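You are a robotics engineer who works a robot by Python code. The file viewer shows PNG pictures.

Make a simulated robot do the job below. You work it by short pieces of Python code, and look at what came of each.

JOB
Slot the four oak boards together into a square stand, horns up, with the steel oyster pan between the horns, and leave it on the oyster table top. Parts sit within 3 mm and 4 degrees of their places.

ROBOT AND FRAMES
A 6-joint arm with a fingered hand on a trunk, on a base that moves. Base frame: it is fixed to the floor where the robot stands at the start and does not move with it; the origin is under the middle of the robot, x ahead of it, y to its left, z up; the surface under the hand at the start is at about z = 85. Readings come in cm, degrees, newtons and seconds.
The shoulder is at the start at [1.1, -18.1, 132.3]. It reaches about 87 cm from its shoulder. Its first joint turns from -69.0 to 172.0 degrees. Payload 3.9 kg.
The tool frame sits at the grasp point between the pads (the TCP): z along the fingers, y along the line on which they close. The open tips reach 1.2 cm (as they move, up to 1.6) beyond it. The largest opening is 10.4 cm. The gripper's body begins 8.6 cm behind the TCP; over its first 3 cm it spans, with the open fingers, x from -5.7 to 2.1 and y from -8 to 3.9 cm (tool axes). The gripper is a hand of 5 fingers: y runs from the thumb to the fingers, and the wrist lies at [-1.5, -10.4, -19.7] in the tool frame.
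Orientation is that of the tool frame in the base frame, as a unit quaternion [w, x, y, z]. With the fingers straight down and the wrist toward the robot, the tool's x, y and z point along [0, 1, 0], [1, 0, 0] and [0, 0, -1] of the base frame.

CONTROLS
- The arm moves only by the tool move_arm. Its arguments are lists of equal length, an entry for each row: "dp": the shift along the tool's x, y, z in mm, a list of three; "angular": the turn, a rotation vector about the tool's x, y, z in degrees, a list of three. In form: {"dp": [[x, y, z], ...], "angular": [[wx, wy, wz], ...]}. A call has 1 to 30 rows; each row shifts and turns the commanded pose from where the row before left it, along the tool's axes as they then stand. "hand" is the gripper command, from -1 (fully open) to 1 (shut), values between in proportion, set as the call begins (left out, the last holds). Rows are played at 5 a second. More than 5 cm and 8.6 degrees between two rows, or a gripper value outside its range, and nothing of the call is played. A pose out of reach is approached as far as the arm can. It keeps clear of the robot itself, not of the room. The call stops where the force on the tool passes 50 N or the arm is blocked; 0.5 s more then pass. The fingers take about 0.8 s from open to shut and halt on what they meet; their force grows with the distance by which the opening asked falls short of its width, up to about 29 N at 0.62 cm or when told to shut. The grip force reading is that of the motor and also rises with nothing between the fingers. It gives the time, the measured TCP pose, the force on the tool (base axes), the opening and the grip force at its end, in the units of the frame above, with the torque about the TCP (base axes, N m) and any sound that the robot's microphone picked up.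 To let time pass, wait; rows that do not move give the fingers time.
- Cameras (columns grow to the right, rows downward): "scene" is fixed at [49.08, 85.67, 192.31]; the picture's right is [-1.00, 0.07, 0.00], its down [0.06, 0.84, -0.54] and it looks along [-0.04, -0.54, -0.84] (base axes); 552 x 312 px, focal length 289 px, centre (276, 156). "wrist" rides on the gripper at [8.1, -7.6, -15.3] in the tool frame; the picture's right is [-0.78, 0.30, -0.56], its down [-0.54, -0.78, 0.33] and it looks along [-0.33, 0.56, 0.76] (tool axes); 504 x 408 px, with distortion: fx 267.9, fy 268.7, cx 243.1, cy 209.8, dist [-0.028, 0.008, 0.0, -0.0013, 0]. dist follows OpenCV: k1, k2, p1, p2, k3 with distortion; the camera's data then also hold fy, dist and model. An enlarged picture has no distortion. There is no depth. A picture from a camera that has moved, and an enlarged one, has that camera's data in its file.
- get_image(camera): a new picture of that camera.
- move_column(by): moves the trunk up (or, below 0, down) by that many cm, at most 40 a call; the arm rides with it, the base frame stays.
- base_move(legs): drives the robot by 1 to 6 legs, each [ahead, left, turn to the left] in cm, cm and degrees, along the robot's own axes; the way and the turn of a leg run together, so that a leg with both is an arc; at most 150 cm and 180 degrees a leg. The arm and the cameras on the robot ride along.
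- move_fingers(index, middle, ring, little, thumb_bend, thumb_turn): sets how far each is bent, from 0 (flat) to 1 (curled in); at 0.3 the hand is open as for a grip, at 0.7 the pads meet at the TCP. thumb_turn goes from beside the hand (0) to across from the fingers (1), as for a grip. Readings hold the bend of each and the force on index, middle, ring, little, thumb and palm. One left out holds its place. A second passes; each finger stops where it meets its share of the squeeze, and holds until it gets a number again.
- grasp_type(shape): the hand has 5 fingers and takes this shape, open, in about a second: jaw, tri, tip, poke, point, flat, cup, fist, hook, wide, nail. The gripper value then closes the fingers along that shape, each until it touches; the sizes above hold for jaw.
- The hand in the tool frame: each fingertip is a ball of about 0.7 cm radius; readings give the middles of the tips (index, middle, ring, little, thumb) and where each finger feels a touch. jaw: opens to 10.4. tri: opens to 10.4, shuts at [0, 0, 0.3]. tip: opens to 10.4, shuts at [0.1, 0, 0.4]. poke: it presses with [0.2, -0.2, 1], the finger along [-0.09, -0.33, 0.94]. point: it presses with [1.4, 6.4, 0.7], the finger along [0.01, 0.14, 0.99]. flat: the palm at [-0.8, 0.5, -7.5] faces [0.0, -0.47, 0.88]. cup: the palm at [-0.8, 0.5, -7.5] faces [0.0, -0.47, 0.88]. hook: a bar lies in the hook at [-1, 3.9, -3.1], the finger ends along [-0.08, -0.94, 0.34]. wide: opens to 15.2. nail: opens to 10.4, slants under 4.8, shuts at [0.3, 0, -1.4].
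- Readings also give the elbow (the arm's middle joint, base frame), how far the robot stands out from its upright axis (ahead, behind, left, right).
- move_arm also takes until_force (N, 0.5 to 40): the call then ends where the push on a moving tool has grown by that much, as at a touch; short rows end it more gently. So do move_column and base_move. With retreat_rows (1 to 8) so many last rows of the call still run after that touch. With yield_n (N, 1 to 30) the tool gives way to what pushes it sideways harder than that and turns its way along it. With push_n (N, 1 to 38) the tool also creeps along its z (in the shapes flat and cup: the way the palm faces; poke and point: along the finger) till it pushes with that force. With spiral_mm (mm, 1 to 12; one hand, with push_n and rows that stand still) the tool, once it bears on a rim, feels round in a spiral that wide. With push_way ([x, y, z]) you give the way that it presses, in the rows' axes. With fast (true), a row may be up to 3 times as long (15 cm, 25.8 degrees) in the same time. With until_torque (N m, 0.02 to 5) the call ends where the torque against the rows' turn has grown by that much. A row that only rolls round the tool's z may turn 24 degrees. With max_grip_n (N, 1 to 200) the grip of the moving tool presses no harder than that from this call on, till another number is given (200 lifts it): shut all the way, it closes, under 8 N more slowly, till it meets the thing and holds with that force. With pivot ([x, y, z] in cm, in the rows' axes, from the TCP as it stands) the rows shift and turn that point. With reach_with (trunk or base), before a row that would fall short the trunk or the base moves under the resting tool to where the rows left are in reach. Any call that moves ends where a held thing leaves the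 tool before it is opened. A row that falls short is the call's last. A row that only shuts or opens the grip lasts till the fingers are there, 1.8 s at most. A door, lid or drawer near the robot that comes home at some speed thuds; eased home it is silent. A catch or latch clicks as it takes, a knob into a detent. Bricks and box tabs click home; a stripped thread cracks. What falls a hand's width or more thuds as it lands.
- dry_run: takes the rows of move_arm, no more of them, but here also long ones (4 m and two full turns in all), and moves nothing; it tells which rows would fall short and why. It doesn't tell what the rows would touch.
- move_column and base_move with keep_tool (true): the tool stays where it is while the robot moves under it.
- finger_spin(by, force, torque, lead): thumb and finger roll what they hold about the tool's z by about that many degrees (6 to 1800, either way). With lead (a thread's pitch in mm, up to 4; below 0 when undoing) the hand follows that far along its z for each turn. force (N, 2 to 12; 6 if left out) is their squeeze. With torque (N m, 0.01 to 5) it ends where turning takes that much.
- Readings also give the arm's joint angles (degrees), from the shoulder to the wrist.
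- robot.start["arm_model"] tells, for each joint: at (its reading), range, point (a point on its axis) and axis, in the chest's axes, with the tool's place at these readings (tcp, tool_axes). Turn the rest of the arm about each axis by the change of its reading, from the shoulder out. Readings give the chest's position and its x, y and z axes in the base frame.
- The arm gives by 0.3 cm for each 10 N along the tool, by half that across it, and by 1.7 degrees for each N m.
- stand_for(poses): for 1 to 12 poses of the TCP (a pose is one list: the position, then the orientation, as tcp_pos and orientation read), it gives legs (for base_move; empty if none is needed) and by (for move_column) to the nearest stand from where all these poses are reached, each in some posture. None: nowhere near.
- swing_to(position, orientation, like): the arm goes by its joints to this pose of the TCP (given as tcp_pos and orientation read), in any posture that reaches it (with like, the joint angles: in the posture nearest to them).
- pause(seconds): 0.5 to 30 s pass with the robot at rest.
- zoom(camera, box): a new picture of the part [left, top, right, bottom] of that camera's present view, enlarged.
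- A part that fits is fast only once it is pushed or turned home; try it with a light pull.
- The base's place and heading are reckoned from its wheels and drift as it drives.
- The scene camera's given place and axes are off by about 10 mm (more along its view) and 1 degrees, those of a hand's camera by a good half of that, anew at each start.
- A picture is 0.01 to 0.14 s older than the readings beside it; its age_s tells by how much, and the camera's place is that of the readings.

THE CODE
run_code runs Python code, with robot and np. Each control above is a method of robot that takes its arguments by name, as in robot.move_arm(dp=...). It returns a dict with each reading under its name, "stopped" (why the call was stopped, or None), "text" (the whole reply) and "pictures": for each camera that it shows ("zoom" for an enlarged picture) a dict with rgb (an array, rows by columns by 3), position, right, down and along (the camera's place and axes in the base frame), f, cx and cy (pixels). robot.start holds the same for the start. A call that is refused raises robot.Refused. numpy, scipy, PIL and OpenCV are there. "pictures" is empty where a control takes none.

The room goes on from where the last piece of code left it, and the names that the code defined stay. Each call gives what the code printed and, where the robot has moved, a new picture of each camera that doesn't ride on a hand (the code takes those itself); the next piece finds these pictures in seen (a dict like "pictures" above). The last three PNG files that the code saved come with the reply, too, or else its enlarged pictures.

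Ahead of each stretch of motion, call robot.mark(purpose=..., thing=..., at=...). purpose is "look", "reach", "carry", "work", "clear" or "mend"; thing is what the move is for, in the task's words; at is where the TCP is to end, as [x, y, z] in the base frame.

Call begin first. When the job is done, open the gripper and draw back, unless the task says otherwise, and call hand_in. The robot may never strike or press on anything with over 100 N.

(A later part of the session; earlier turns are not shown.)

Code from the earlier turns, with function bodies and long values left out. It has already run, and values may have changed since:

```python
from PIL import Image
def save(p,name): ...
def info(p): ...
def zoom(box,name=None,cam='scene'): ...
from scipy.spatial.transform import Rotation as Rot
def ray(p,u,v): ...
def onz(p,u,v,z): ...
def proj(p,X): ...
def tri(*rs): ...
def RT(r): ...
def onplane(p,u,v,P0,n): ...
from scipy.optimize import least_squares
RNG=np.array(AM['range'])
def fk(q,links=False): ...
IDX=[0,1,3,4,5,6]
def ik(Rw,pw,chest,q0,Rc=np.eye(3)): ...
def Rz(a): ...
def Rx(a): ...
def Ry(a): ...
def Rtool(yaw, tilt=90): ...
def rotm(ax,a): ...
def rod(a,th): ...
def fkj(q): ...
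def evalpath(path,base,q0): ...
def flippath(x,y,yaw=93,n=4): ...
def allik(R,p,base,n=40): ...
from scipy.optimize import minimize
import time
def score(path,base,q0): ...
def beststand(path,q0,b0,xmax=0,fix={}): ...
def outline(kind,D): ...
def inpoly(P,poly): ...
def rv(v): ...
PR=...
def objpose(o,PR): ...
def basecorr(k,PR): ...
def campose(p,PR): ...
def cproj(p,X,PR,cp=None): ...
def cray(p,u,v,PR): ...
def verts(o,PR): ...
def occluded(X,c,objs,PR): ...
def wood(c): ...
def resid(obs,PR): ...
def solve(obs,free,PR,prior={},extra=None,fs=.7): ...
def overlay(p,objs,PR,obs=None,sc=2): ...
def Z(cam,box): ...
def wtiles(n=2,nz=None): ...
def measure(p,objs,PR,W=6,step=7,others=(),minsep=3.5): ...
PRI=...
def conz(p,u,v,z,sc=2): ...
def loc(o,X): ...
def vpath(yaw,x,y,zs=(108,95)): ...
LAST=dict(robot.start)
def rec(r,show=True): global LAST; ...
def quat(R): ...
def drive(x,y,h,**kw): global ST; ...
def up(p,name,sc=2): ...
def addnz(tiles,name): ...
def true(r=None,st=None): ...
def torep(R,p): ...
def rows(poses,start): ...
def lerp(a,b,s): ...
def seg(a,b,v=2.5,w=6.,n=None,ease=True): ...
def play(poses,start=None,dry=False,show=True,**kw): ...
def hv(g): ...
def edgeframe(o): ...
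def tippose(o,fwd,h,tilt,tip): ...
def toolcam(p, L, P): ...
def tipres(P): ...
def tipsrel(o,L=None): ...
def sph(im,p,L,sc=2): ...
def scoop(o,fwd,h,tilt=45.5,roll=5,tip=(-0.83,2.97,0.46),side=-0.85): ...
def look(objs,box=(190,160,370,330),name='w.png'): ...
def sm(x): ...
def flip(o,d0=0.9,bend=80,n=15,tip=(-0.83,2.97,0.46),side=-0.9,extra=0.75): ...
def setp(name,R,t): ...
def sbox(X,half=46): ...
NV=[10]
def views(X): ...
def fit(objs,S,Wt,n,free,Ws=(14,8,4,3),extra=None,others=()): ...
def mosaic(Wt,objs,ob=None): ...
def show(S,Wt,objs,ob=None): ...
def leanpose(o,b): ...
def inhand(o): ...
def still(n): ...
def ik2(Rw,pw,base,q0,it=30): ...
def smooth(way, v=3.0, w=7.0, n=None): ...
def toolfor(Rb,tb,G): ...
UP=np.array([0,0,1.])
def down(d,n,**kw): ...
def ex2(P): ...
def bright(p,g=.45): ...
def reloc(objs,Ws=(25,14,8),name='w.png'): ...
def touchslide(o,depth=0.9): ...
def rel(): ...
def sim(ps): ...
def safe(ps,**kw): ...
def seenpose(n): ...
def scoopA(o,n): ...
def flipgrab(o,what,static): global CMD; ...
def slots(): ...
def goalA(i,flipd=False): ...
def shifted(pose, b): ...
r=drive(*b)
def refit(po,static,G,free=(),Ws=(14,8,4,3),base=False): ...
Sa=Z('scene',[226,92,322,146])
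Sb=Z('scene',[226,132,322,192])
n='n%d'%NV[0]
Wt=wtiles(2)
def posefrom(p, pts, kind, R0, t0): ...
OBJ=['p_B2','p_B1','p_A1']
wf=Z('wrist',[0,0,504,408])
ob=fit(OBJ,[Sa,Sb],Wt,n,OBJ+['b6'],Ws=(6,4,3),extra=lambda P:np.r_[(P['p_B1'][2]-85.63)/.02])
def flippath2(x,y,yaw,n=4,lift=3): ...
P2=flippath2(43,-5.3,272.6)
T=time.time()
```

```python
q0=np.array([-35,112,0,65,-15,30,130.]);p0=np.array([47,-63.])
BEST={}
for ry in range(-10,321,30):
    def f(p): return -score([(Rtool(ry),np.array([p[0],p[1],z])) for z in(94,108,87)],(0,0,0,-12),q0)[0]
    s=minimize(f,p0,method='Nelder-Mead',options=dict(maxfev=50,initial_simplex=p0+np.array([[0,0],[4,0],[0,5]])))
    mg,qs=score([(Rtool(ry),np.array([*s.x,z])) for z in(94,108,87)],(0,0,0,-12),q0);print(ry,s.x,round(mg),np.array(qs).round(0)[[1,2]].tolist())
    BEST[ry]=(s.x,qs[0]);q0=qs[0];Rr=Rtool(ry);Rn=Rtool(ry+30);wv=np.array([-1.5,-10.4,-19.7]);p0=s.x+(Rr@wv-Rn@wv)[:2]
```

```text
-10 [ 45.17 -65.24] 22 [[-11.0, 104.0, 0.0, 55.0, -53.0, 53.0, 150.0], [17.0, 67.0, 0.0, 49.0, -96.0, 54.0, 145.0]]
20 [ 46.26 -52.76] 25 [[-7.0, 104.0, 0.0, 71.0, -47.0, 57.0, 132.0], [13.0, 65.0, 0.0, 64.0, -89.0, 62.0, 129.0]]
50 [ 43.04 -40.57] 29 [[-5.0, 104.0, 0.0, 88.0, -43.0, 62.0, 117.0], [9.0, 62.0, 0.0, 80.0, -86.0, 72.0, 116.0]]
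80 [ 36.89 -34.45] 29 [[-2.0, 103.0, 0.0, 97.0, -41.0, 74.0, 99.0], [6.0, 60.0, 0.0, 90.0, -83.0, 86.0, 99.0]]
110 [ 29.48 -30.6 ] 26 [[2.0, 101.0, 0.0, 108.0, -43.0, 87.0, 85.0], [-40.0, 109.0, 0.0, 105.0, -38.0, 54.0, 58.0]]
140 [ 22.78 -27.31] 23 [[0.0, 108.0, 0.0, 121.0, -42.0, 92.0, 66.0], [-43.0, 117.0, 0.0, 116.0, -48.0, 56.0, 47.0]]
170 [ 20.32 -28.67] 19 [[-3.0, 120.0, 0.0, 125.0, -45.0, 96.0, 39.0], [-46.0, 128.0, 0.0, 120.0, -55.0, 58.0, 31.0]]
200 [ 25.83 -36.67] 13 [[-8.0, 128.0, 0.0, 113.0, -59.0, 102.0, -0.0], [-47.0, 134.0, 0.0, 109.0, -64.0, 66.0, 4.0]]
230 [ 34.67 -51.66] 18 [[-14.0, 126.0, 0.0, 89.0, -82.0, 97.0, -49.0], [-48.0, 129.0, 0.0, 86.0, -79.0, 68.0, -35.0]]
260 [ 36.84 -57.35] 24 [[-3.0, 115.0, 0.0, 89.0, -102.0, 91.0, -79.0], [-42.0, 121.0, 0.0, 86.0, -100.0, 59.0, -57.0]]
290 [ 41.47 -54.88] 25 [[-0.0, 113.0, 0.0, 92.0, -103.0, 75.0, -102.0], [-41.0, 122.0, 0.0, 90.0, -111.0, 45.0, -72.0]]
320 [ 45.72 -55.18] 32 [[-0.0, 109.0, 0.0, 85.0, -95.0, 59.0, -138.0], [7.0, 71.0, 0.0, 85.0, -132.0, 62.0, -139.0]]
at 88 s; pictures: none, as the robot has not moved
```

```python
Ra,ta=objpose('p_A1',PR);ca=ta+Ra@[0,0,5.5];yawA=np.degrees(np.arctan2(-Ra[1,2],-Ra[0,2]));print(yawA,ca)
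Rg=Rtool(yawA);pg=ca+Rg@np.array([0.5,0,0])
robot.mark(purpose='mend',thing='dropped oak board (slots down), back to its rack',at=(pg+[0,0,.5]).round(1).tolist())
cur=true();ps=seg(cur,(Rg,pg+UP*3.0),v=3);mg,qs=sim(ps+[(Rg,pg+UP*.4)]);print(mg,np.array(qs).round(0)[[0,-2,-1]],play(ps+[(Rg,pg+UP*.4)],dry=True))
r=rec(robot.grasp_type(shape='wide'));print(r['fingertips'],r['bend'])
```

```text
2.137294890964326 [49.62 19.9  86.8 ]
7.454405209974112e-13 [[-17. 107.   0.  57. -42.  51. 141.]
 [-15.  88.   0.  74. -77.  36. 166.]
 [ -5.  78.   0.  72. -90.  42. 166.]] every row is in reach
fingertips at the last pose, as now bent (base frame): [[50.7, 20.8, 86.8], [50.8, 19.0, 86.8], [49.0, 17.4, 92.7], [48.9, 16.3, 93.4], [48.4, 19.8, 86.9]]
{'t': 88.5, 'stopped': None, 'tcp_pos': [53.27, 14.44, 108.79], 'ft_force': [0.4, -1.0, 0.3], 'torque': [0.0, 0.03, 0.01], 'finger_gap': 14.64, 'grasp_force': 0.1, 'finger forces': [0.0, 0.0, 0.1, 0.1, 0.0, 0.1], 'joint angles': [-19.5, 109.4, 0.0, 54.6, -38.1, 51.4, 139.0]}
[[0.66, 8.02, -1.21], [-0.99, 7.8, -0.9], [-2.83, 7.43, -1.2], [-4.56, 6.96, -2.87], [-0.09, -8.22, -1.27]] [0.16, 0.19, 0.2, 0.11, 0.0, 1.0]
at 89 s; pictures: scene
```

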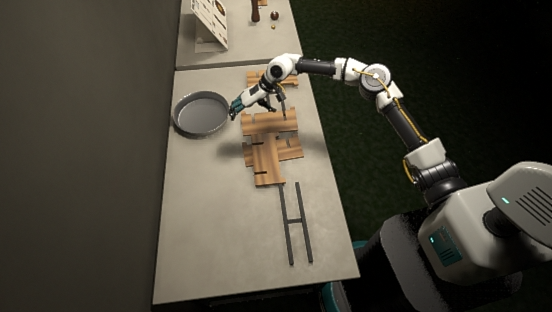

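```python
def folddet(q):
    R,p,J,ps=fkj(q);w=ps[4];ws=J[3:].T/20
    return np.linalg.det(np.cross(ws[:3],w-ps[:3]))/1000
print([round(folddet(np.array(q,float)),1) for q in([-38,128,0,121,28,-25,102],[13,85,0,62,-70,98,88],[-24,98,0,61,-35,85,61],[-19,109,0,55,-38,51,139],[-5,78,0,72,-90,42,166],[-57,108,0,42,7,40,112])])
SG=np.sign(folddet(np.array([-38,128,0,121,28,-25,102.])))
def score(path,base,q0):
    q=np.array(q0,float);mg=1e9;qs=[]
    for R,p in path:
        qn,e,ps=ik2(R,p,base,q,25)
        if SG*folddet(qn)<0:
            q2=q.copy();q2[0]=-50;q2[1]=125;q2[4]+=20;qb,eb,_=ik2(R,p,base,q2,40)
            if SG*folddet(qb)>0: qn,e=qb,eb
        q=qn
        m=np.minimum(q[IDX]-RNG[IDX,0],RNG[IDX,1]-q[IDX]);m[2]=min(m[2],q[3]-25)
        mg=min(mg,m.min()-20*e,abs(q[5])-8,SG*folddet(q)*2-20*e);qs.append(q.copy())
    return mg,qs
RK=Rz(2.6);rk0=np.array([*PR['f_A1'][:2],87.4])     # rack 1: centre line point at local 0
def rackpt(s): return rk0+RK@np.array([0,s,0])
cA=rackpt(3.8+5.5);print(cA)
RpA=Rtool(92.6);ppA=cA+RpA@np.array([.5,0,0])
pathA=[(Rg,pg+UP*8),(Rg,pg+UP*.4),(Rtool(30),pg+[-3,6,3]),(Rtool(62),pg+[-6,14,3]),(RpA,ppA+UP*.4),(RpA,ppA+UP*8)]
Rb1,tb1=objpose('p_B1',PR);cb=tb1+Rb1@[0,0,5.5];yawB=np.degrees(np.arctan2(Rb1[1,2],Rb1[0,2]))%360;print(yawB,cb)
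for b in[(-4.5,68,10.4),(-6,72,10),(-8,72,10),(-5,74,8),(-8,75,12),(-6,72,4)]:
    mg,qs=score(pathA,(*b,-12),[-30,110,0,60,-30,35,135]);print(b,round(mg,1),[round(SG*folddet(q),1) for q in qs],np.array(qs).round(0)[[1,4]].tolist())
    for yw,q0 in((yawB,[-42,121,0,86,-100,59,-57]),(yawB-180,[-42,105,0,50,-20,75,50])):
        mg,qs=score([(Rtool(yw),cb+UP*z) for z in(.4,8)],(*b,-12),q0);print('      B1',round(yw),round(mg,1),np.array(qs).round(0)[0])
```

```text
[np.float64(18.0), np.float64(-1.6), np.float64(9.8), np.float64(16.4), np.float64(-7.9), np.float64(12.0)]
[40.19 43.46 87.4 ]
277.15969740409923 [46.18 15.99 85.61]
(-4.5, 68, 10.4) -49.1 [np.float64(-6.6), np.float64(8.3), np.float64(6.0), np.float64(10.1), np.float64(19.5), np.float64(16.2)] [[-33.0, 98.0, 0.0, 75.0, -55.0, 20.0, 157.0], [-45.0, 117.0, 0.0, 98.0, -12.0, 41.0, 62.0]]
      B1 277 15.3 [-50. 125.   0.  75. -93.  49. -68.]
      B1 97 -114.2 [-92. 124.   0.  24.  24.  97.  26.]
(-6, 72, 10) 9.2 [np.float64(8.2), np.float64(14.5), np.float64(8.8), np.float64(14.1), np.float64(21.1), np.float64(17.9)] [[-46.0, 104.0, 0.0, 70.0, -17.0, 17.0, 126.0], [-47.0, 117.0, 0.0, 91.0, -10.0, 48.0, 58.0]]
      B1 277 10.6 [-55. 125.   0.  64. -84.  45. -79.]
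      B1 97 -214.7 [-98. 125.   0.  16.  27. 103.  22.]
(-8, 72, 10) 7.7 [np.float64(14.6), np.float64(18.2), np.float64(14.7), np.float64(18.5), np.float64(24.3), np.float64(21.6)] [[-52.0, 109.0, 0.0, 69.0, 3.0, 16.0, 113.0], [-50.0, 121.0, 0.0, 87.0, -3.0, 49.0, 54.0]]
      B1 277 6.1 [-60. 128.   0.  59. -77.  44. -84.]
      B1 97 -279.9 [-102.  128.    0.   10.   31.  106.   20.]
(-5, 74, 8) 9.4 [np.float64(11.7), np.float64(16.3), np.float64(11.9), np.float64(15.8), np.float64(21.7), np.float64(18.5)] [[-49.0, 106.0, 0.0, 69.0, -4.0, 17.0, 115.0], [-48.0, 118.0, 0.0, 89.0, -10.0, 49.0, 56.0]]
      B1 277 9.0 [-57. 126.   0.  62. -82.  43. -83.]
      B1 97 -268.5 [-102.  127.    0.    9.   30.  106.   18.]
(-8, 75, 12) 12.9 [np.float64(11.0), np.float64(15.2), np.float64(11.0), np.float64(14.6), np.float64(20.7), np.float64(17.3)] [[-53.0, 105.0, 0.0, 63.0, 3.0, 21.0, 110.0], [-48.0, 114.0, 0.0, 83.0, -10.0, 54.0, 56.0]]
      B1 277 6.2 [-60. 122.   0.  54. -76.  43. -89.]
      B1 97 -347.4 [-104.  125.    0.    8.   31.  109.   14.]
(-6, 72, 4) 3.6 [np.float64(21.1), np.float64(23.5), np.float64(21.2), np.float64(24.1), np.float64(28.4), np.float64(26.2)] [[-56.0, 118.0, 0.0, 76.0, 25.0, 12.0, 95.0], [-53.0, 131.0, 0.0, 90.0, 6.0, 47.0, 48.0]]
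      B1 277 3.8 [-62. 135.   0.  60. -74.  42. -83.]
      B1 97 -231.9 [-98. 133.   0.  12.  28. 102.  23.]
at 89 s; pictures: none, as the robot has not moved
```

```python
r=drive(-6.5,72,10.3)
ob,n=reloc(OBJ,Ws=(14,8))
cur=true();ps=seg(cur,(Rg,pg+UP*2.6),v=3);mg,qs=sim(ps+[(Rg,pg+UP*.4)]);print(mg,np.array(qs).round(0)[[0,-2,-1]])
r=safe(ps,hand=-0.72);print(r['fingertips'],r['bend'])
ob,n=reloc(OBJ,Ws=(8,))
def tipsin(o,n=None):
    R,t=seenpose(n) if n else true();Ro,to=objpose(o,PR);return (np.array(LAST['fingertips'])@R.T+t-to)@Ro
print(tipsin('p_A1',n))
```

```text
{'t': 90.2, 'stopped': None, 'tcp_pos': [51.08, 18.11, 108.75], 'ft_force': [0.1, 0.5, -0.3], 'torque': [-0.01, 0.01, -0.02], 'finger_gap': 15.16, 'grasp_force': 0.1, 'finger forces': [0.0, 0.0, 0.0, 0.0, 0.1, 0.0], 'joint angles': [-19.6, 109.4, 0.0, 54.5, -38.0, 51.4, 138.9]}
base [-6.67, 71.75, 10.3]
fit (137, np.float64(0.12044962918120916)) [('w', 'p_B2', 26), ('w', 'p_B1', 26), ('w', 'p_A1', 75), ('w', 'p_B2', 10)]
   b7 [-0.06  0.27 -0.08] [0.11 0.1  0.14]
   n33 [-0.   -0.    0.02 -0.04 -0.01  0.  ] [0.08 0.08 0.03 0.09 0.1  0.12]
8.849790044836169 [[-19. 108.   0.  56. -40.  50. 140.]
 [-41. 103.   0.  68. -26.  22. 134.]
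 [-48. 105.   0.  69. -12.  17. 122.]]
{'t': 93.2, 'stopped': None, 'tcp_pos': [49.79, 20.19, 89.44], 'ft_force': [-0.2, 0.3, 0.3], 'torque': [-0.01, 0.0, -0.02], 'finger_gap': 13.01, 'grasp_force': 0.1, 'finger forces': [0.1, 0.0, 0.0, 0.0, 0.1, 0.0], 'joint angles': [-42.3, 103.8, 0.0, 67.6, -24.5, 20.8, 132.4]}
[[0.64, 7.12, -0.46], [-1.07, 7.24, -0.42], [-2.79, 7.25, -0.8], [-4.32, 6.85, -2.84], [0.03, -7.32, -0.59]] [0.23, 0.23, 0.21, 0.13, 0.0, 1.0]
fit (214, np.float64(0.10811431739695365)) [('w', 'p_B1', 5), ('w', 'p_A1', 53), ('w', 'p_B1', 6), ('w', 'p_B1', 21), ('w', 'p_A1', 81), ('w', 'p_B2', 2), ('w', 'p_B1', 10), ('w', 'p_A1', 36)]
   b7 [-0.14  0.24  0.03] [0.09 0.08 0.12]
   n34 [-0.   -0.    0.04 -0.04 -0.04  0.  ] [0.08 0.08 0.02 0.04 0.06 0.12]
[[-1.21  3.17 -1.67]
 [ 0.5   3.14 -1.8 ]
 [ 2.22  3.53 -1.82]
 [ 3.74  5.58 -1.42]
 [-0.52  3.26 12.76]]
at 93 s; pictures: scene, w.png
```

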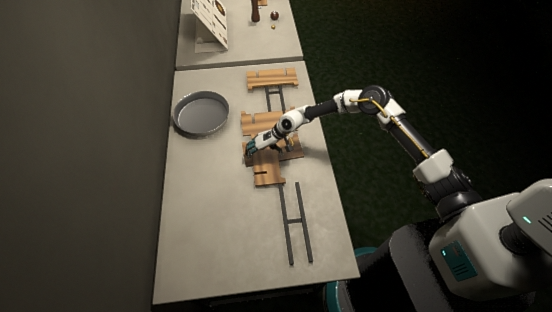

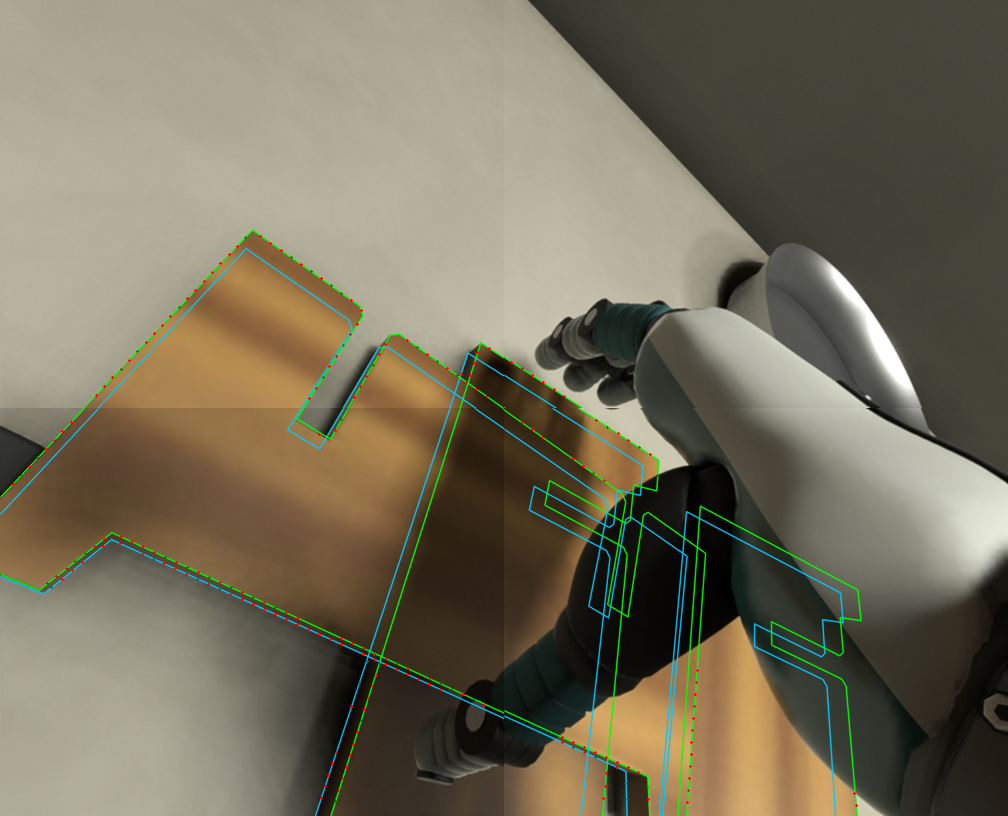

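```python
Rg2=Rg@Rx(-0.6);print((Rg2@np.array([0,-6,0]))[2])
g=(Rg2,np.array([pg[0],pg[1],87.13]))
r=play(seg(seenpose(n),g,n=4),start=seenpose(n),hand=-0.64,until_force=4);print(tipsin('p_A1'))
r=rec(robot.move_arm(**still(1),hand=1,max_grip_n=20));print(r['text']);print(tipsin('p_A1'))
S,Wt,n=views(ca);ob=fit(OBJ,S,Wt,n,['p_A1'],Ws=(8,4,3));show(S,Wt,['p_A1'],ob);G=inhand('p_A1')
```

```text
-0.06283070469747476
{'t': 94.6, 'stopped': None, 'tcp_pos': [49.8, 20.14, 87.07], 'ft_force': [-0.2, 0.9, -0.2], 'torque': [0.02, -0.02, 0.0], 'finger_gap': 12.48, 'grasp_force': 0.1, 'finger forces': [0.1, 0.1, 0.1, 0.1, 0.0, 0.1], 'joint angles': [-49.0, 105.3, 0.0, 69.7, -6.3, 15.7, 118.0]}
[[-1.11  0.64 -1.43]
 [ 0.66  0.41 -1.52]
 [ 2.23  0.95 -1.53]
 [ 3.94  2.88 -1.21]
 [-0.52  0.54 12.44]]
{'t': 95.9, 'stopped': None, 'tcp_pos': [49.78, 20.08, 87.34], 'ft_force': [0.2, -0.8, 6.9], 'torque': [-0.02, 0.42, -0.01], 'finger_gap': 10.35, 'grasp_force': 19.5, 'finger forces': [9.0, 2.5, 2.2, 0.1, 16.2, 0.0], 'joint angles': [-48.8, 105.4, 0.0, 69.4, -6.7, 16.0, 118.6]}
t: 95.9
tcp_pos: [49.78, 20.08, 87.34]
orientation: [0.0, 0.696, 0.718, 0.006]
ft_force: [0.2, -0.8, 6.9]
mean force: [0.61, 0.1, 1.99]
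torque: [-0.02, 0.42, -0.01]
finger_gap: 10.35
grasp_force: 19.5
shape: wide
bend: [0.3, 0.31, 0.31, 0.35, 0.19, 0.97]
finger forces: [9.0, 2.5, 2.2, 0.1, 16.2, 0.0]
fingertips: [[0.57, 5.97, 0.23], [-1.11, 5.79, 0.42], [-2.68, 5.79, -0.01], [-4.27, 5.3, -1.73], [-0.03, -6.3, 0.03]]
touch: [[0.63, 5.34, 0.01], [-1.14, 5.32, 0.42], [-2.71, 5.23, -0.03], -, [0.11, -5.65, -0.08]]
joint angles: [-48.8, 105.4, 0.0, 69.4, -6.7, 16.0, 118.6]
elbow: [13.13, 25.06, 123.7]
joints allow a turn about the tool's z of: [0.0, -30.0]
trunk travel left (down, up): [-30.9, 14.8]
robot x, y, heading: [-6.67, 71.74, 10.3]
stands out: [53.8, 31.1, 29.3, 68.7]
chest position: [-7.98, 71.32, 120.54]
chest axes: [[0.9822, 0.1784, -0.059], [-0.1785, 0.9839, 0.0038], [0.0587, 0.0068, 0.9983]]
[[-0.97  0.37 -0.51]
 [ 0.71  0.16 -0.32]
 [ 2.28  0.58 -0.31]
 [ 3.88  2.28  0.21]
 [-0.43  0.45 11.77]]
fit (365, np.float64(0.12423874451298644)) [('s', 'p_B2', 27), ('s', 'p_B1', 81), ('s', 'p_A1', 69), ('w', 'p_B1', 2), ('w', 'p_A1', 57), ('w', 'p_B1', 3), ('w', 'p_A1', 2), ('w', 'p_B1', 11), ('w', 'p_A1', 65), ('w', 'p_B1', 2), ('w', 'p_A1', 46)]
   p_A1 [ 54.97  20.09  86.79  70.1  -67.73 -67.9 ] [0.01 0.02 0.03 0.12 0.14 0.12]
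   n35 [ 0.1   0.05  0.06  0.05 -0.17 -0.03] [0.03 0.03 0.04 0.09 0.09 0.06]
  board euler [-89.66  89.86   1.62] origin [54.97 20.09 86.79]  TCP in board [-0.42  0.54  5.33]  tool z in board [-0.01 -1.   -0.01] tool x [-1.    0.01 -0.  ]
at 96 s; pictures: scene, s.png, w.png
```

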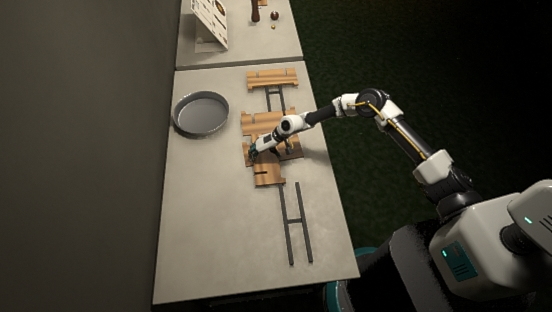

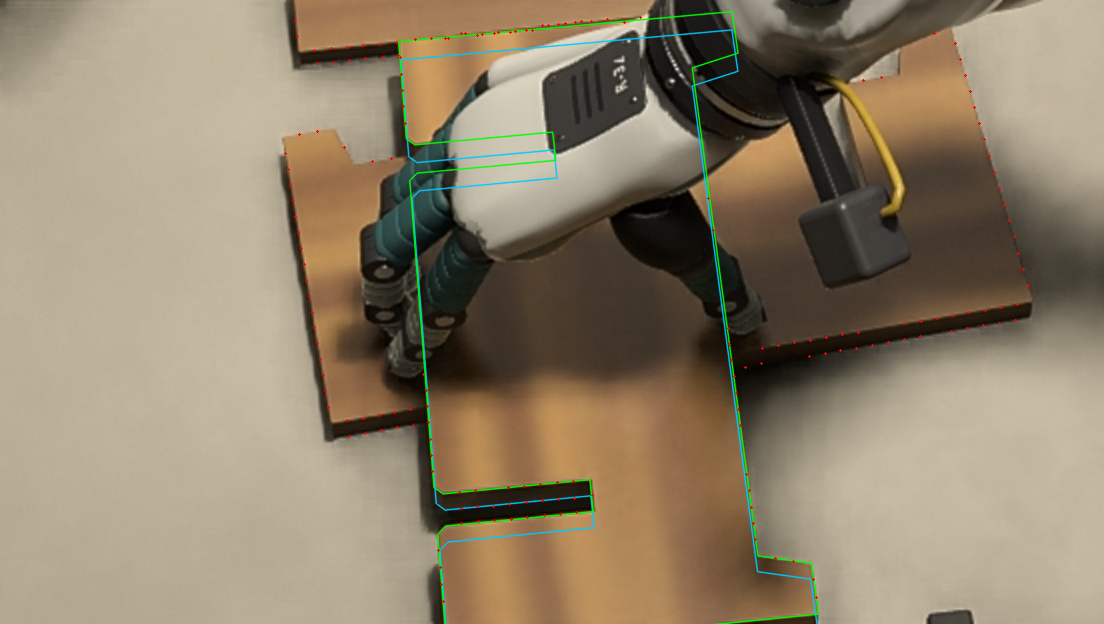

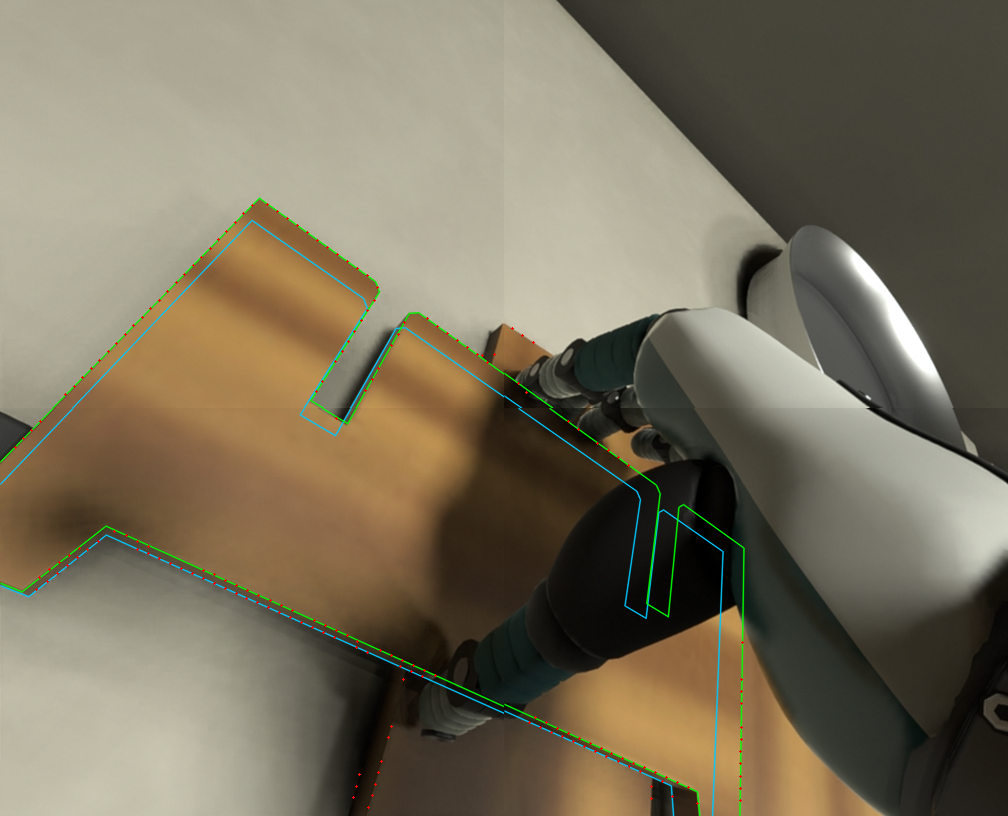

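```python
cur=true();r=play([(cur[0],cur[1]+UP*z) for z in(.25,.6,1.0,1.3,1.3,1.3)]);print(r['text'])
def held(po,static,G,Ws=(8,4,3),names=None):
    Rt,tt=true();setp(po,Rt@G[0],tt+Rt@G[1]);S,Wt,n=views(PR[po][:3]+objpose(po,PR)[0]@[0,0,5.5]);ob=fit([po]+static,S,Wt,n,[po],Ws=Ws);show(S,Wt,[po],ob)
    G=inhand(po);R,t=objpose(po,PR);print('  axes z comp',R[2].round(3),'lowest',verts(po,PR)[...,2].min().round(2));print(tipsin(po,n)[[0,1,2,4]]);return G
G=held('p_A1',['p_B1','p_B2'],G)
```

```text
{'t': 98.0, 'stopped': 'stopped in row 6: the held thing left the tool; the commanded pose is now the measured one', 'tcp_pos': [49.9, 20.23, 88.62], 'ft_force': [0.0, -0.7, 0.0], 'torque': [-0.03, 0.01, -0.02], 'finger_gap': 2.98, 'grasp_force': 20.0, 'finger forces': [0.1, 0.0, 0.1, 0.1, 0.0, 0.0], 'joint angles': [-45.2, 104.7, 0.0, 67.8, -17.8, 19.6, 128.0]}
t: 98.0
tcp_pos: [49.9, 20.23, 88.62]
orientation: [-0.004, 0.695, 0.719, 0.002]
ft_force: [0.0, -0.7, 0.0]
mean force: [0.73, -0.07, 9.52]
torque: [-0.03, 0.01, -0.02]
finger_gap: 2.98
grasp_force: 20.0
shape: wide
bend: [0.7, 0.61, 0.37, 0.57, 0.85, 1.0]
finger forces: [0.1, 0.0, 0.1, 0.1, 0.0, 0.0]
fingertips: [[0.63, 1.16, 0.1], [-1.16, 2.1, 0.18], [-2.73, 5.0, 0.12], [-4.3, 2.71, -1.2], [0.17, 0.0, -0.55]]
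joint angles: [-45.2, 104.7, 0.0, 67.8, -17.8, 19.6, 128.0]
elbow: [12.94, 24.34, 123.81]
joints allow a turn about the tool's z of: [0.0, -30.0]
trunk travel left (down, up): [-30.9, 14.8]
robot x, y, heading: [-6.66, 71.74, 10.3]
stands out: [52.6, 31.1, 29.3, 69.9]
chest position: [-7.97, 71.1, 120.34]
chest axes: [[0.9821, 0.1787, -0.0603], [-0.1787, 0.9839, 0.0048], [0.0602, 0.0061, 0.9982]]
stopped in row 6: the held thing left the tool; the commanded pose is now the measured one
fit (104, np.float64(0.3544988891979781)) [('s', 'p_A1', 16), ('s', 'p_B1', 45), ('s', 'p_B2', 13), ('w', 'p_A1', 6), ('w', 'p_B1', 1), ('w', 'p_A1', 1), ('w', 'p_B1', 16), ('w', 'p_A1', 6)]
   p_A1 [ 54.82  20.13  87.87  66.97 -66.63 -68.44] [0.06 0.06 0.1  0.65 0.6  0.7 ]
   n36 [-0.01  0.04 -0.02  0.02 -0.   -0.03] [0.07 0.05 0.07 0.11 0.11 0.12]
  board euler [-64.13  86.85 -24.26] origin [54.82 20.13 87.87]  TCP in board [-0.47  0.51  5.08]  tool z in board [-0.03 -1.   -0.05] tool x [-1.    0.03  0.01]
  axes z comp [0.02 1.   0.05] lowest 86.99
[[-1.15  0.47  3.94]
 [ 0.63  0.38  2.98]
 [ 2.19  0.53  0.08]
 [-0.67  1.05  5.12]]
at 99 s; pictures: scene, s.png, w.png
```

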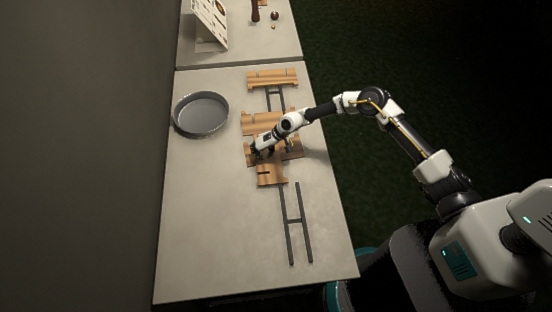

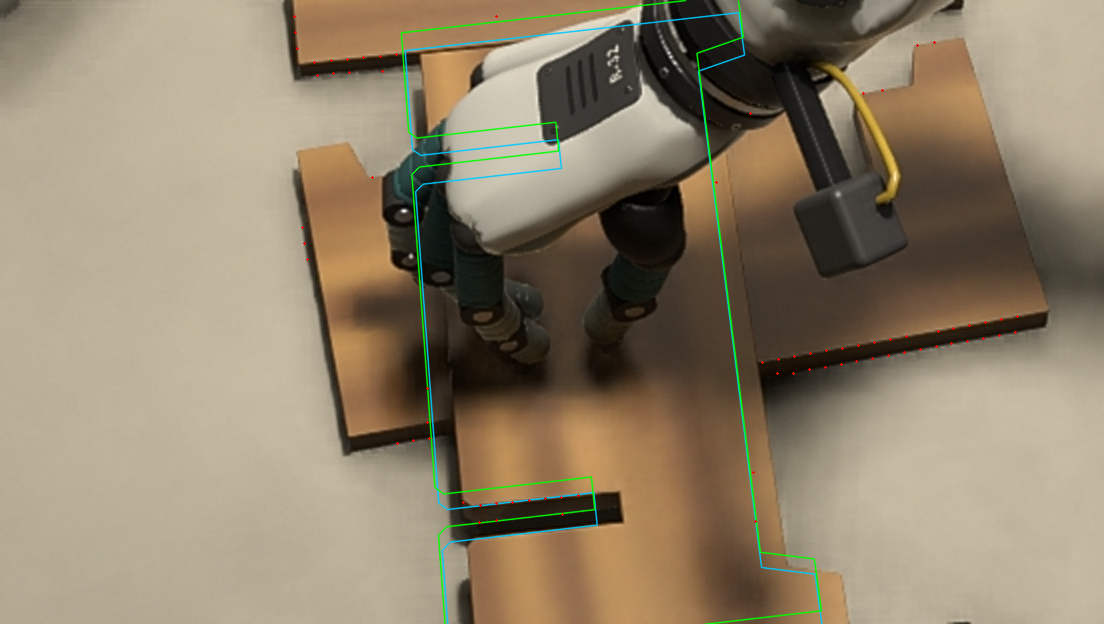

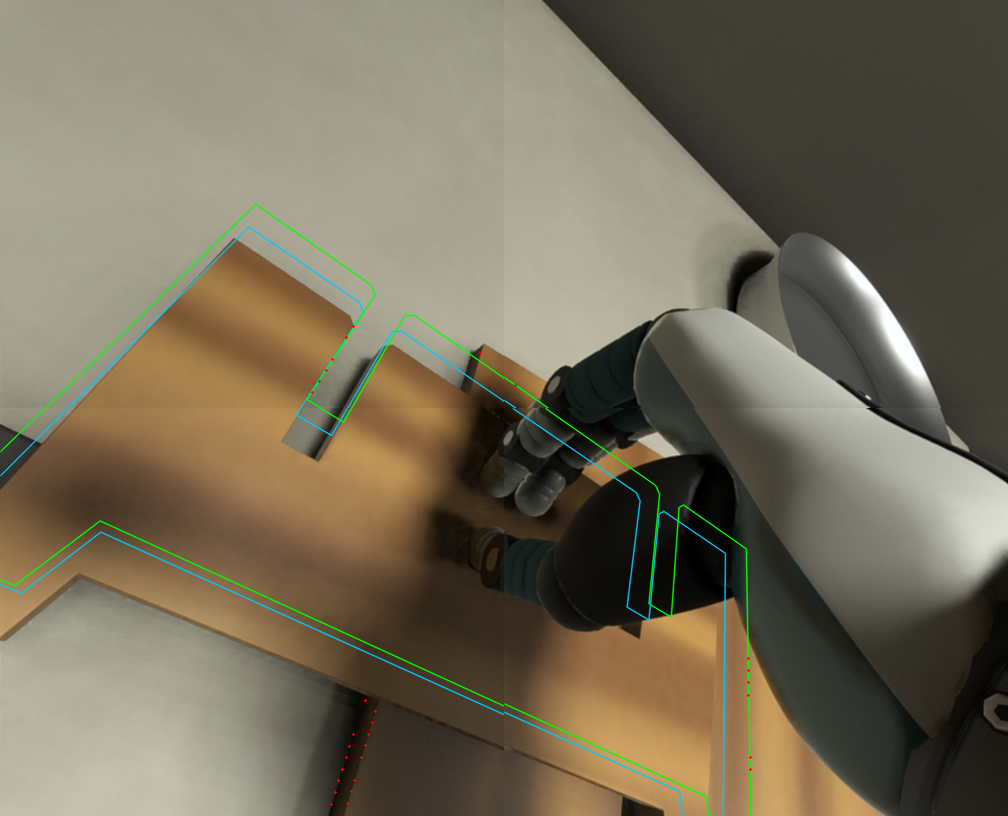

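```python
setp('p_A1',Ra,ta+[-.8,0,0])
S,Wt,n=views(ca);ob=fit(OBJ,S,Wt,n,['p_A1','p_B1'],Ws=(14,8,4,3),extra=lambda P:np.r_[(P['p_B1'][2]-85.62)/.02,(P['p_A1'][2]-86.8)/.03]);show(S,Wt,OBJ,ob)
def hornpose(o,sx,beta,thumb_out=False,roll=0,zc=11.92,yc=0.13,R0t0=None,tipc=(0.05,0,0.35)):
    # board lying with local +y up; tips it up about its lower bottom edge; pinch across horn at local x=sx*11.87
    R,t=R0t0 or objpose(o,PR);piv=t+R@np.array([0,-.6,0]);Rb=R@Rx(-beta);tb=piv-Rb@np.array([0,-.6,0])
    c=tb+Rb@np.array([sx*11.87,yc,zc]);a=np.radians(7.75);ax=Rb@np.array([sx*np.cos(a),0,-np.sin(a)])  # from inner to outer side
    y=-ax if thumb_out else ax;z=-UP-y*(-UP@y);z/=np.linalg.norm(z);Rt=np.stack([np.cross(y,z),y,z],1)@Ry(roll)
    return (Rt,c-Rt@np.array(tipc)),(Rb,tb)
for o in OBJ: R,t=objpose(o,PR);print(o,t,R[:,0].round(3),R[:,1].round(3))
for b in(0,45,90): print(b,hornpose('p_A1',-1,b)[0][1],hornpose('p_A1',-1,b)[0][0][:,1],hornpose('p_A1',-1,b)[1][0][:,2])
pa=[hornpose('p_A1',-1,b)[0] for b in(0,30,60,90)];pa+=[(pa[-1][0],pa[-1][1]+UP*4)]
Rb_,tb_=hornpose('p_A1',-1,90)[1];pa2=[(Rtool(45),tb_+[0,5,17]),(Rtool(2),tb_+UP*15),(Rtool(2),tb_+UP*9)]
b,(mg,qs)=beststand(pa+pa2,[-42,105,0,70,-15,60,60],(-5,68,10,-12),fix={3:-12},xmax=-1);print(b,mg);print(np.array(qs).round(0))
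mg,qs=score(pa+pa2,(-6.7,71.7,10.3,-12),[-42,105,0,70,-15,60,60]);print(mg);print(np.array(qs).round(0))
```

```text
fit (313, np.float64(0.12886759991712182)) [('s', 'p_B2', 24), ('s', 'p_B1', 87), ('s', 'p_A1', 75), ('w', 'p_B1', 6), ('w', 'p_A1', 49), ('w', 'p_B1', 4), ('w', 'p_B1', 16), ('w', 'p_A1', 28), ('w', 'p_B1', 4), ('w', 'p_A1', 20)]
   p_B1 [44.88 21.46 85.62 89.94  5.98  5.92] [0.02 0.02 0.02 0.18 0.09 0.23]
   p_A1 [ 54.03  20.2   86.79  70.53 -67.47 -67.5 ] [0.01 0.02 0.02 0.17 0.19 0.14]
   n37 [ 0.05  0.11  0.02  0.07 -0.1   0.04] [0.04 0.03 0.04 0.09 0.1  0.07]
p_B2 [46.35  5.57 85.51] [ 1.    0.05 -0.  ] [-0.01  0.19  0.98]
p_B1 [44.88 21.46 85.62] [ 0.99  0.13 -0.  ] [ 0. -0.  1.]
p_A1 [54.03 20.2  86.79] [ 0.04 -1.   -0.  ] [-0. -0.  1.]
0 [41.66 31.54 87.28] [0.09 1.   0.  ] [-1.   -0.04 -0.  ]
45 [45.66 31.73 95.5 ] [ 0.05  0.99 -0.09] [-0.71 -0.03  0.71]
90 [54.29 32.12 98.48] [-0.04  0.99 -0.13] [-0. -0.  1.]
[ -4.66  67.79  11.96 -12.  ] 10.22962954126956
[[-42. 103.   0.  80. -21.  56.  64.]
 [-33. 106.   0.  79. -28.  62.  73.]
 [-40. 119.   0.  71. -15.  66.  67.]
 [-56. 132.   0.  52.   2.  76.  58.]
 [-51. 132.   0.  51.  -0.  80.  61.]
 [-34. 114.   0.  61. -11.  55.  99.]
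 [-18. 105.   0.  68. -57.  39. 162.]
 [-30. 105.   0.  69. -47.  29. 156.]]
-10.027743600604929
[[-54. 113.   0.  69.  -3.  61.  51.]
 [-45. 115.   0.  68. -12.  65.  61.]
 [-51. 125.   0.  57.  -3.  73.  59.]
 [-76. 136.   0.  22.  16.  93.  54.]
 [-74. 137.   0.  18.  15.  98.  56.]
 [-51. 122.   0.  45.   9.  65.  89.]
 [-36. 114.   0.  58. -25.  36. 141.]
 [-46. 114.   0.  60. -12.  28. 131.]]
at 99 s; pictures: s.png, w.png
```

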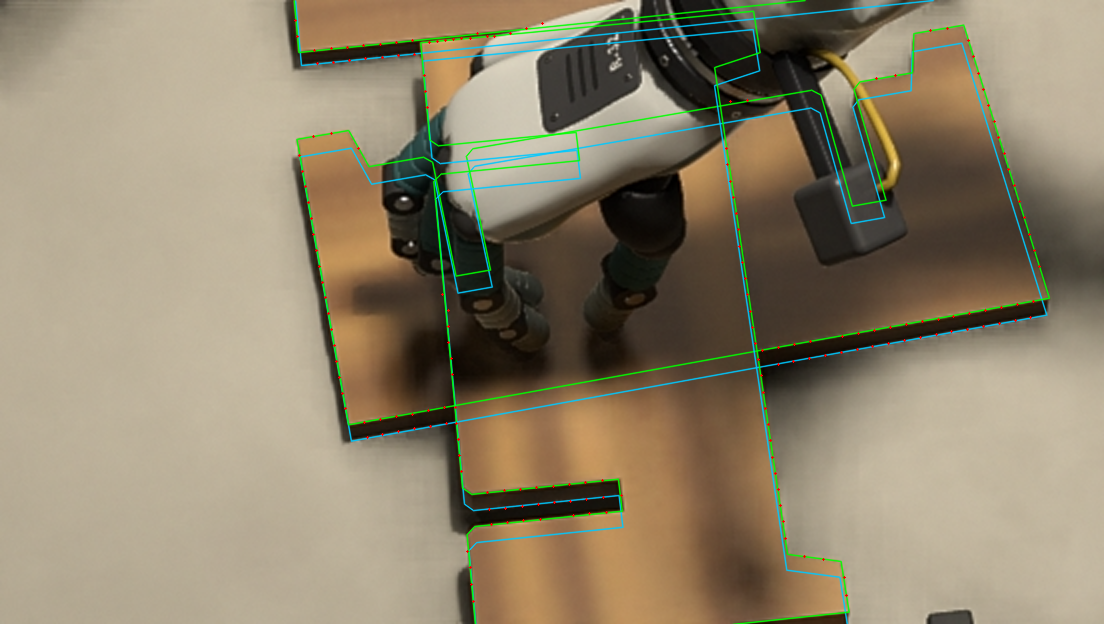

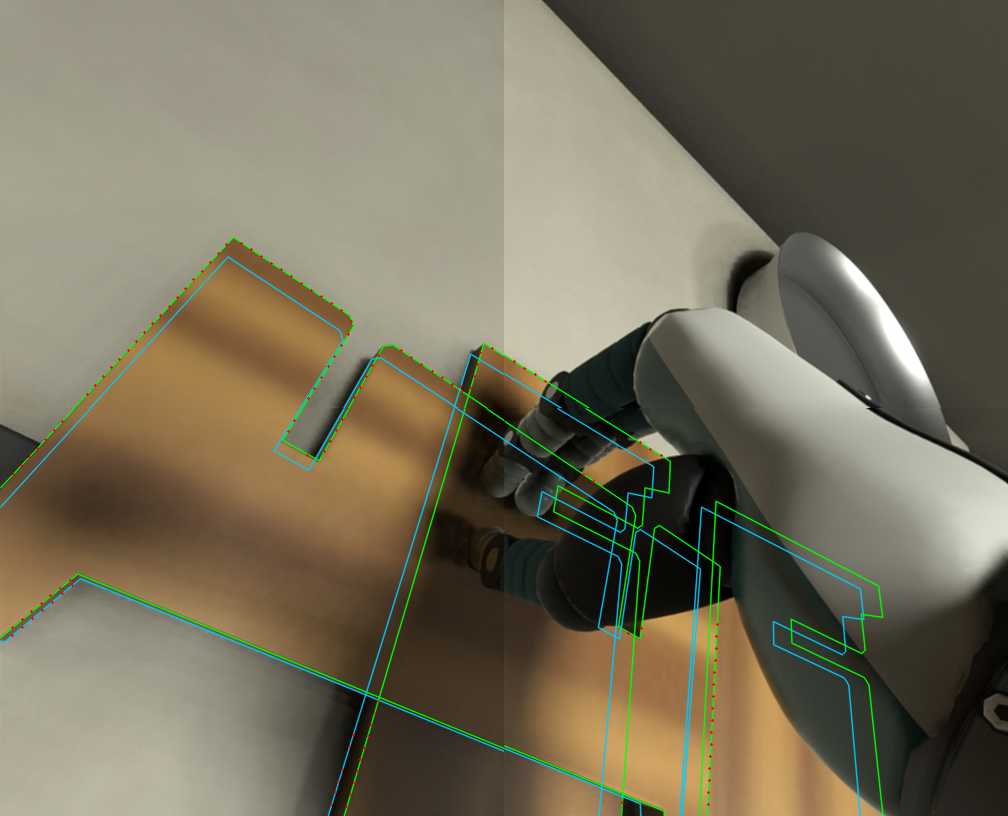

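```python
b=(-4.7,67.8,12);hp=hornpose('p_A1',-1,0,yc=0.0)[0]
robot.mark(purpose='mend',thing='dropped oak board (slots down): pinch its horn',at=hp[1].round(1).tolist())
g=shifted((hp[0],hp[1]+UP*6),b);cur=true()
ps=smooth([cur,(Rz(8)@cur[0],cur[1]+[-1.2,1,3.2]),g],v=3,w=7.5);mg,qs=sim(ps);print(mg,[round(folddet(q)) for q in qs])
r=safe(ps)
r=rec(robot.grasp_type(shape='tip'));print(r['fingertips'],r['bend'])
r=drive(*b)
ob,n=reloc(['p_A1','p_B1'],Ws=(14,8))
```

```text
1.8745690591687603 [14, 12, 10, 9, 7, 5, 3, 2, 1, 2, 4, 6, 7, 8, 9]
{'t': 102.8, 'stopped': None, 'tcp_pos': [38.58, 33.76, 93.11], 'ft_force': [-0.9, -0.1, 0.4], 'torque': [0.03, -0.02, 0.01], 'finger_gap': 0.0, 'grasp_force': 19.9, 'finger forces': [0.0, 0.1, 0.0, 0.1, 0.0, 0.0], 'joint angles': [7.3, 72.8, 0.0, 74.3, -70.8, 88.0, 91.4]}
{'t': 103.7, 'stopped': None, 'tcp_pos': [38.57, 33.76, 93.11], 'ft_force': [0.1, 0.4, 0.6], 'torque': [0.02, -0.05, -0.04], 'finger_gap': 9.42, 'grasp_force': 0.0, 'finger forces': [0.1, 0.0, 0.0, 0.0, 0.1, 0.0], 'joint angles': [7.3, 72.9, 0.0, 74.3, -70.8, 87.9, 91.5]}
[[0.1, 5.32, 0.42], [-0.88, -0.54, -4.3], [-2.58, -0.78, -5.38], [-3.38, -1.0, -5.78], [-0.07, -5.38, 0.28]] [0.33, 0.91, 0.94, 0.94, 0.34, 0.98]
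{'t': 105.5, 'stopped': None, 'tcp_pos': [41.62, 31.2, 93.1], 'ft_force': [-0.5, 0.4, -0.6], 'torque': [0.0, -0.03, -0.02], 'finger_gap': 9.5, 'grasp_force': 0.0, 'finger forces': [0.0, 0.1, 0.0, 0.1, 0.1, 0.0], 'joint angles': [7.3, 72.9, 0.0, 74.4, -70.8, 87.9, 91.6]}
base [-4.79, 67.9, 12.0]
fit (67, np.float64(0.12806387883145476)) [('w', 'p_A1', 47), ('w', 'p_A1', 20)]
   b8 [-0.18  0.23 -0.08] [0.09 0.1  0.16]
   n38 [-0.   -0.    0.04  0.   -0.01 -0.  ] [0.08 0.08 0.05 0.12 0.1  0.12]
at 108 s; pictures: scene, w.png
```

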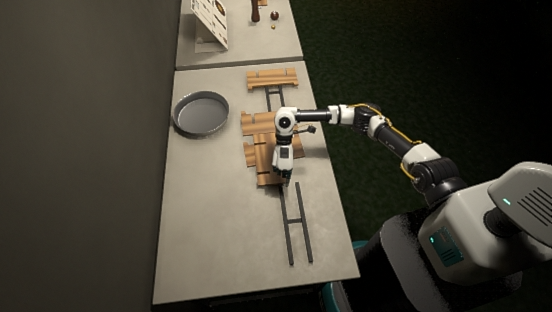

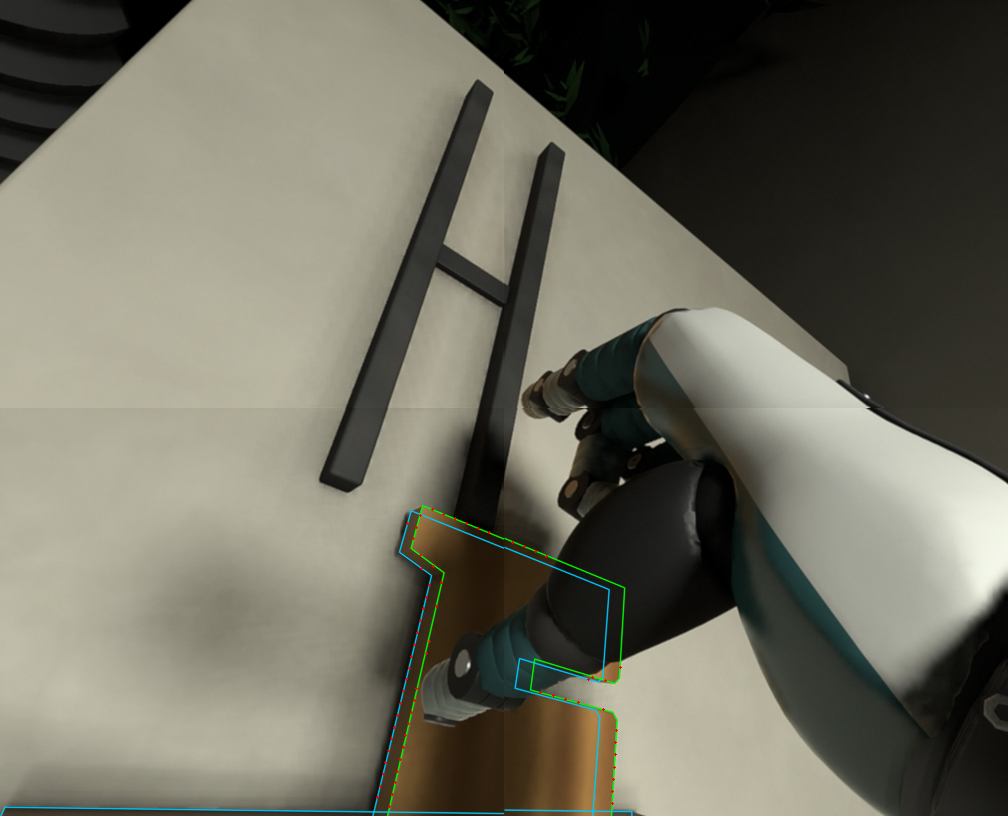

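```python
x,y,h=LAST['robot x, y, heading'];q=np.array(LAST['joint angles'],float)
for p in [(hp[0],hp[1]+UP*3)]+pa+pa2:
    q,e,ps_=ik2(*torep(*p),(x,y,h,-12),q);print(q.round(0),round(e,2),round(folddet(q)),'elbow',ps_[2].round(0))
g=(hp[0],hp[1]+UP*3)
mg,qs=score([torep(*g)],(x,y,h,-12),[-42,103,0,80,-21,56,64]);print(mg,qs)
for s in np.linspace(0,1,6):
    qq=np.array(LAST['joint angles'])*(1-s)+qs[0]*s;R,p=fk(qq);print(np.array(LAST['chest axes']).T@p+np.array(LAST['chest position']))
```

```text
[  8.  69.   0.  72. -74.  88.  89.] 0.0 -12 elbow [ 12.  21. 108.]
[  8.  66.   0.  70. -77.  87.  87.] 0.0 -15 elbow [ 12.  22. 107.]
[ 21.  65.   0.  71. -86.  98.  93.] 0.0 -16 elbow [ 15.  23. 107.]
[  43.   55.    0.   60. -106.  113.   90.] 0.0 -24 elbow [ 21.  27. 107.]
[  64.   45.    0.   38. -129.  116.   75.] 0.0 -25 elbow [ 28.  32. 111.]
[  69.   45.    0.   38. -132.  120.   76.] 0.0 -25 elbow [ 29.  32. 113.]
[  52.   60.    0.   49. -108.   95.  118.] 0.0 -21 elbow [ 22.  25. 111.]
[  31.   72.    0.   65. -108.   72.  165.] 0.0 -14 elbow [ 15.  21. 112.]
[  22.   71.    0.   65. -106.   63.  164.] 0.0 -15 elbow [ 14.  21. 110.]
24.41567868073951 [array([-34.19, 100.75,   0.  ,  78.65, -27.68,  60.81,  69.68])]
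[41.48 31.61 93.52]
[40.74 30.86 93.41]
[40.46 30.52 93.3 ]
[40.6  30.57 92.96]
[41.06 30.98 92.18]
[41.67 31.68 90.81]
at 108 s; pictures: none, as the robot has not moved
```

```python
Rr,pr=torep(*g)
r=rec(robot.swing_to(position=pr.tolist(),orientation=quat(Rr),like=[float(v) for v in qs[0]]))
ob,n=reloc(['p_A1','p_B1'],Ws=(10,))
def safe(ps,minmg=5,**kw):
    t=play(ps,dry=True);mg,qs=sim(ps)
    assert t.startswith('every row') and mg>minmg,(t,mg,np.array(qs).round(0))
    return play(ps,**kw)
r=safe(seg(seenpose(n),(hp[0],hp[1]+UP*1.6),n=3),start=seenpose(n),hand=0.15);print(r['fingertips'])
ob,n=reloc(['p_A1','p_B1'],Ws=(8,));print(tipsin('p_A1',n)[[0,4]])
look(['p_A1'],name='h.png')
```

```text
{'t': 111.7, 'stopped': None, 'tcp_pos': [41.83, 31.32, 90.14], 'ft_force': [0.4, 0.6, -0.7], 'torque': [0.01, 0.04, -0.03], 'finger_gap': 9.5, 'grasp_force': 0.0, 'finger forces': [0.1, 0.0, 0.0, 0.0, 0.0, 0.1], 'joint angles': [-35.8, 101.5, 0.0, 78.5, -25.9, 60.1, 68.5]}
fit (63, np.float64(0.10968815564131162)) [('w', 'p_A1', 40), ('w', 'p_A1', 23)]
   b8 [-0.15  0.31 -0.1 ] [0.09 0.09 0.16]
   n39 [ 0.    0.   -0.05  0.    0.07  0.  ] [0.08 0.08 0.05 0.12 0.09 0.12]
{'t': 116.3, 'stopped': None, 'tcp_pos': [41.81, 31.23, 88.91], 'ft_force': [-0.2, 0.1, 0.6], 'torque': [0.03, -0.03, 0.01], 'finger_gap': 4.54, 'grasp_force': 0.1, 'finger forces': [0.1, 0.0, 0.0, 0.0, 0.1, 0.0], 'joint angles': [-39.3, 103.0, 0.0, 78.5, -22.8, 58.3, 65.4]}
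[[0.02, 2.86, 0.42], [-0.93, -0.36, -4.81], [-2.5, -0.74, -5.54], [-3.55, -0.77, -6.2], [0.03, -2.93, 0.33]]
fit (66, np.float64(0.1267037504308508)) [('w', 'p_A1', 38), ('w', 'p_A1', 28)]
   b8 [-0.16  0.21 -0.14] [0.09 0.09 0.16]
   n40 [-0.   -0.   -0.02 -0.    0.06 -0.  ] [0.08 0.08 0.04 0.11 0.09 0.12]
[[-14.62   1.66  11.51]
 [ -8.88   1.75  12.26]]
at 116 s; pictures: scene, w.png, h.png
```

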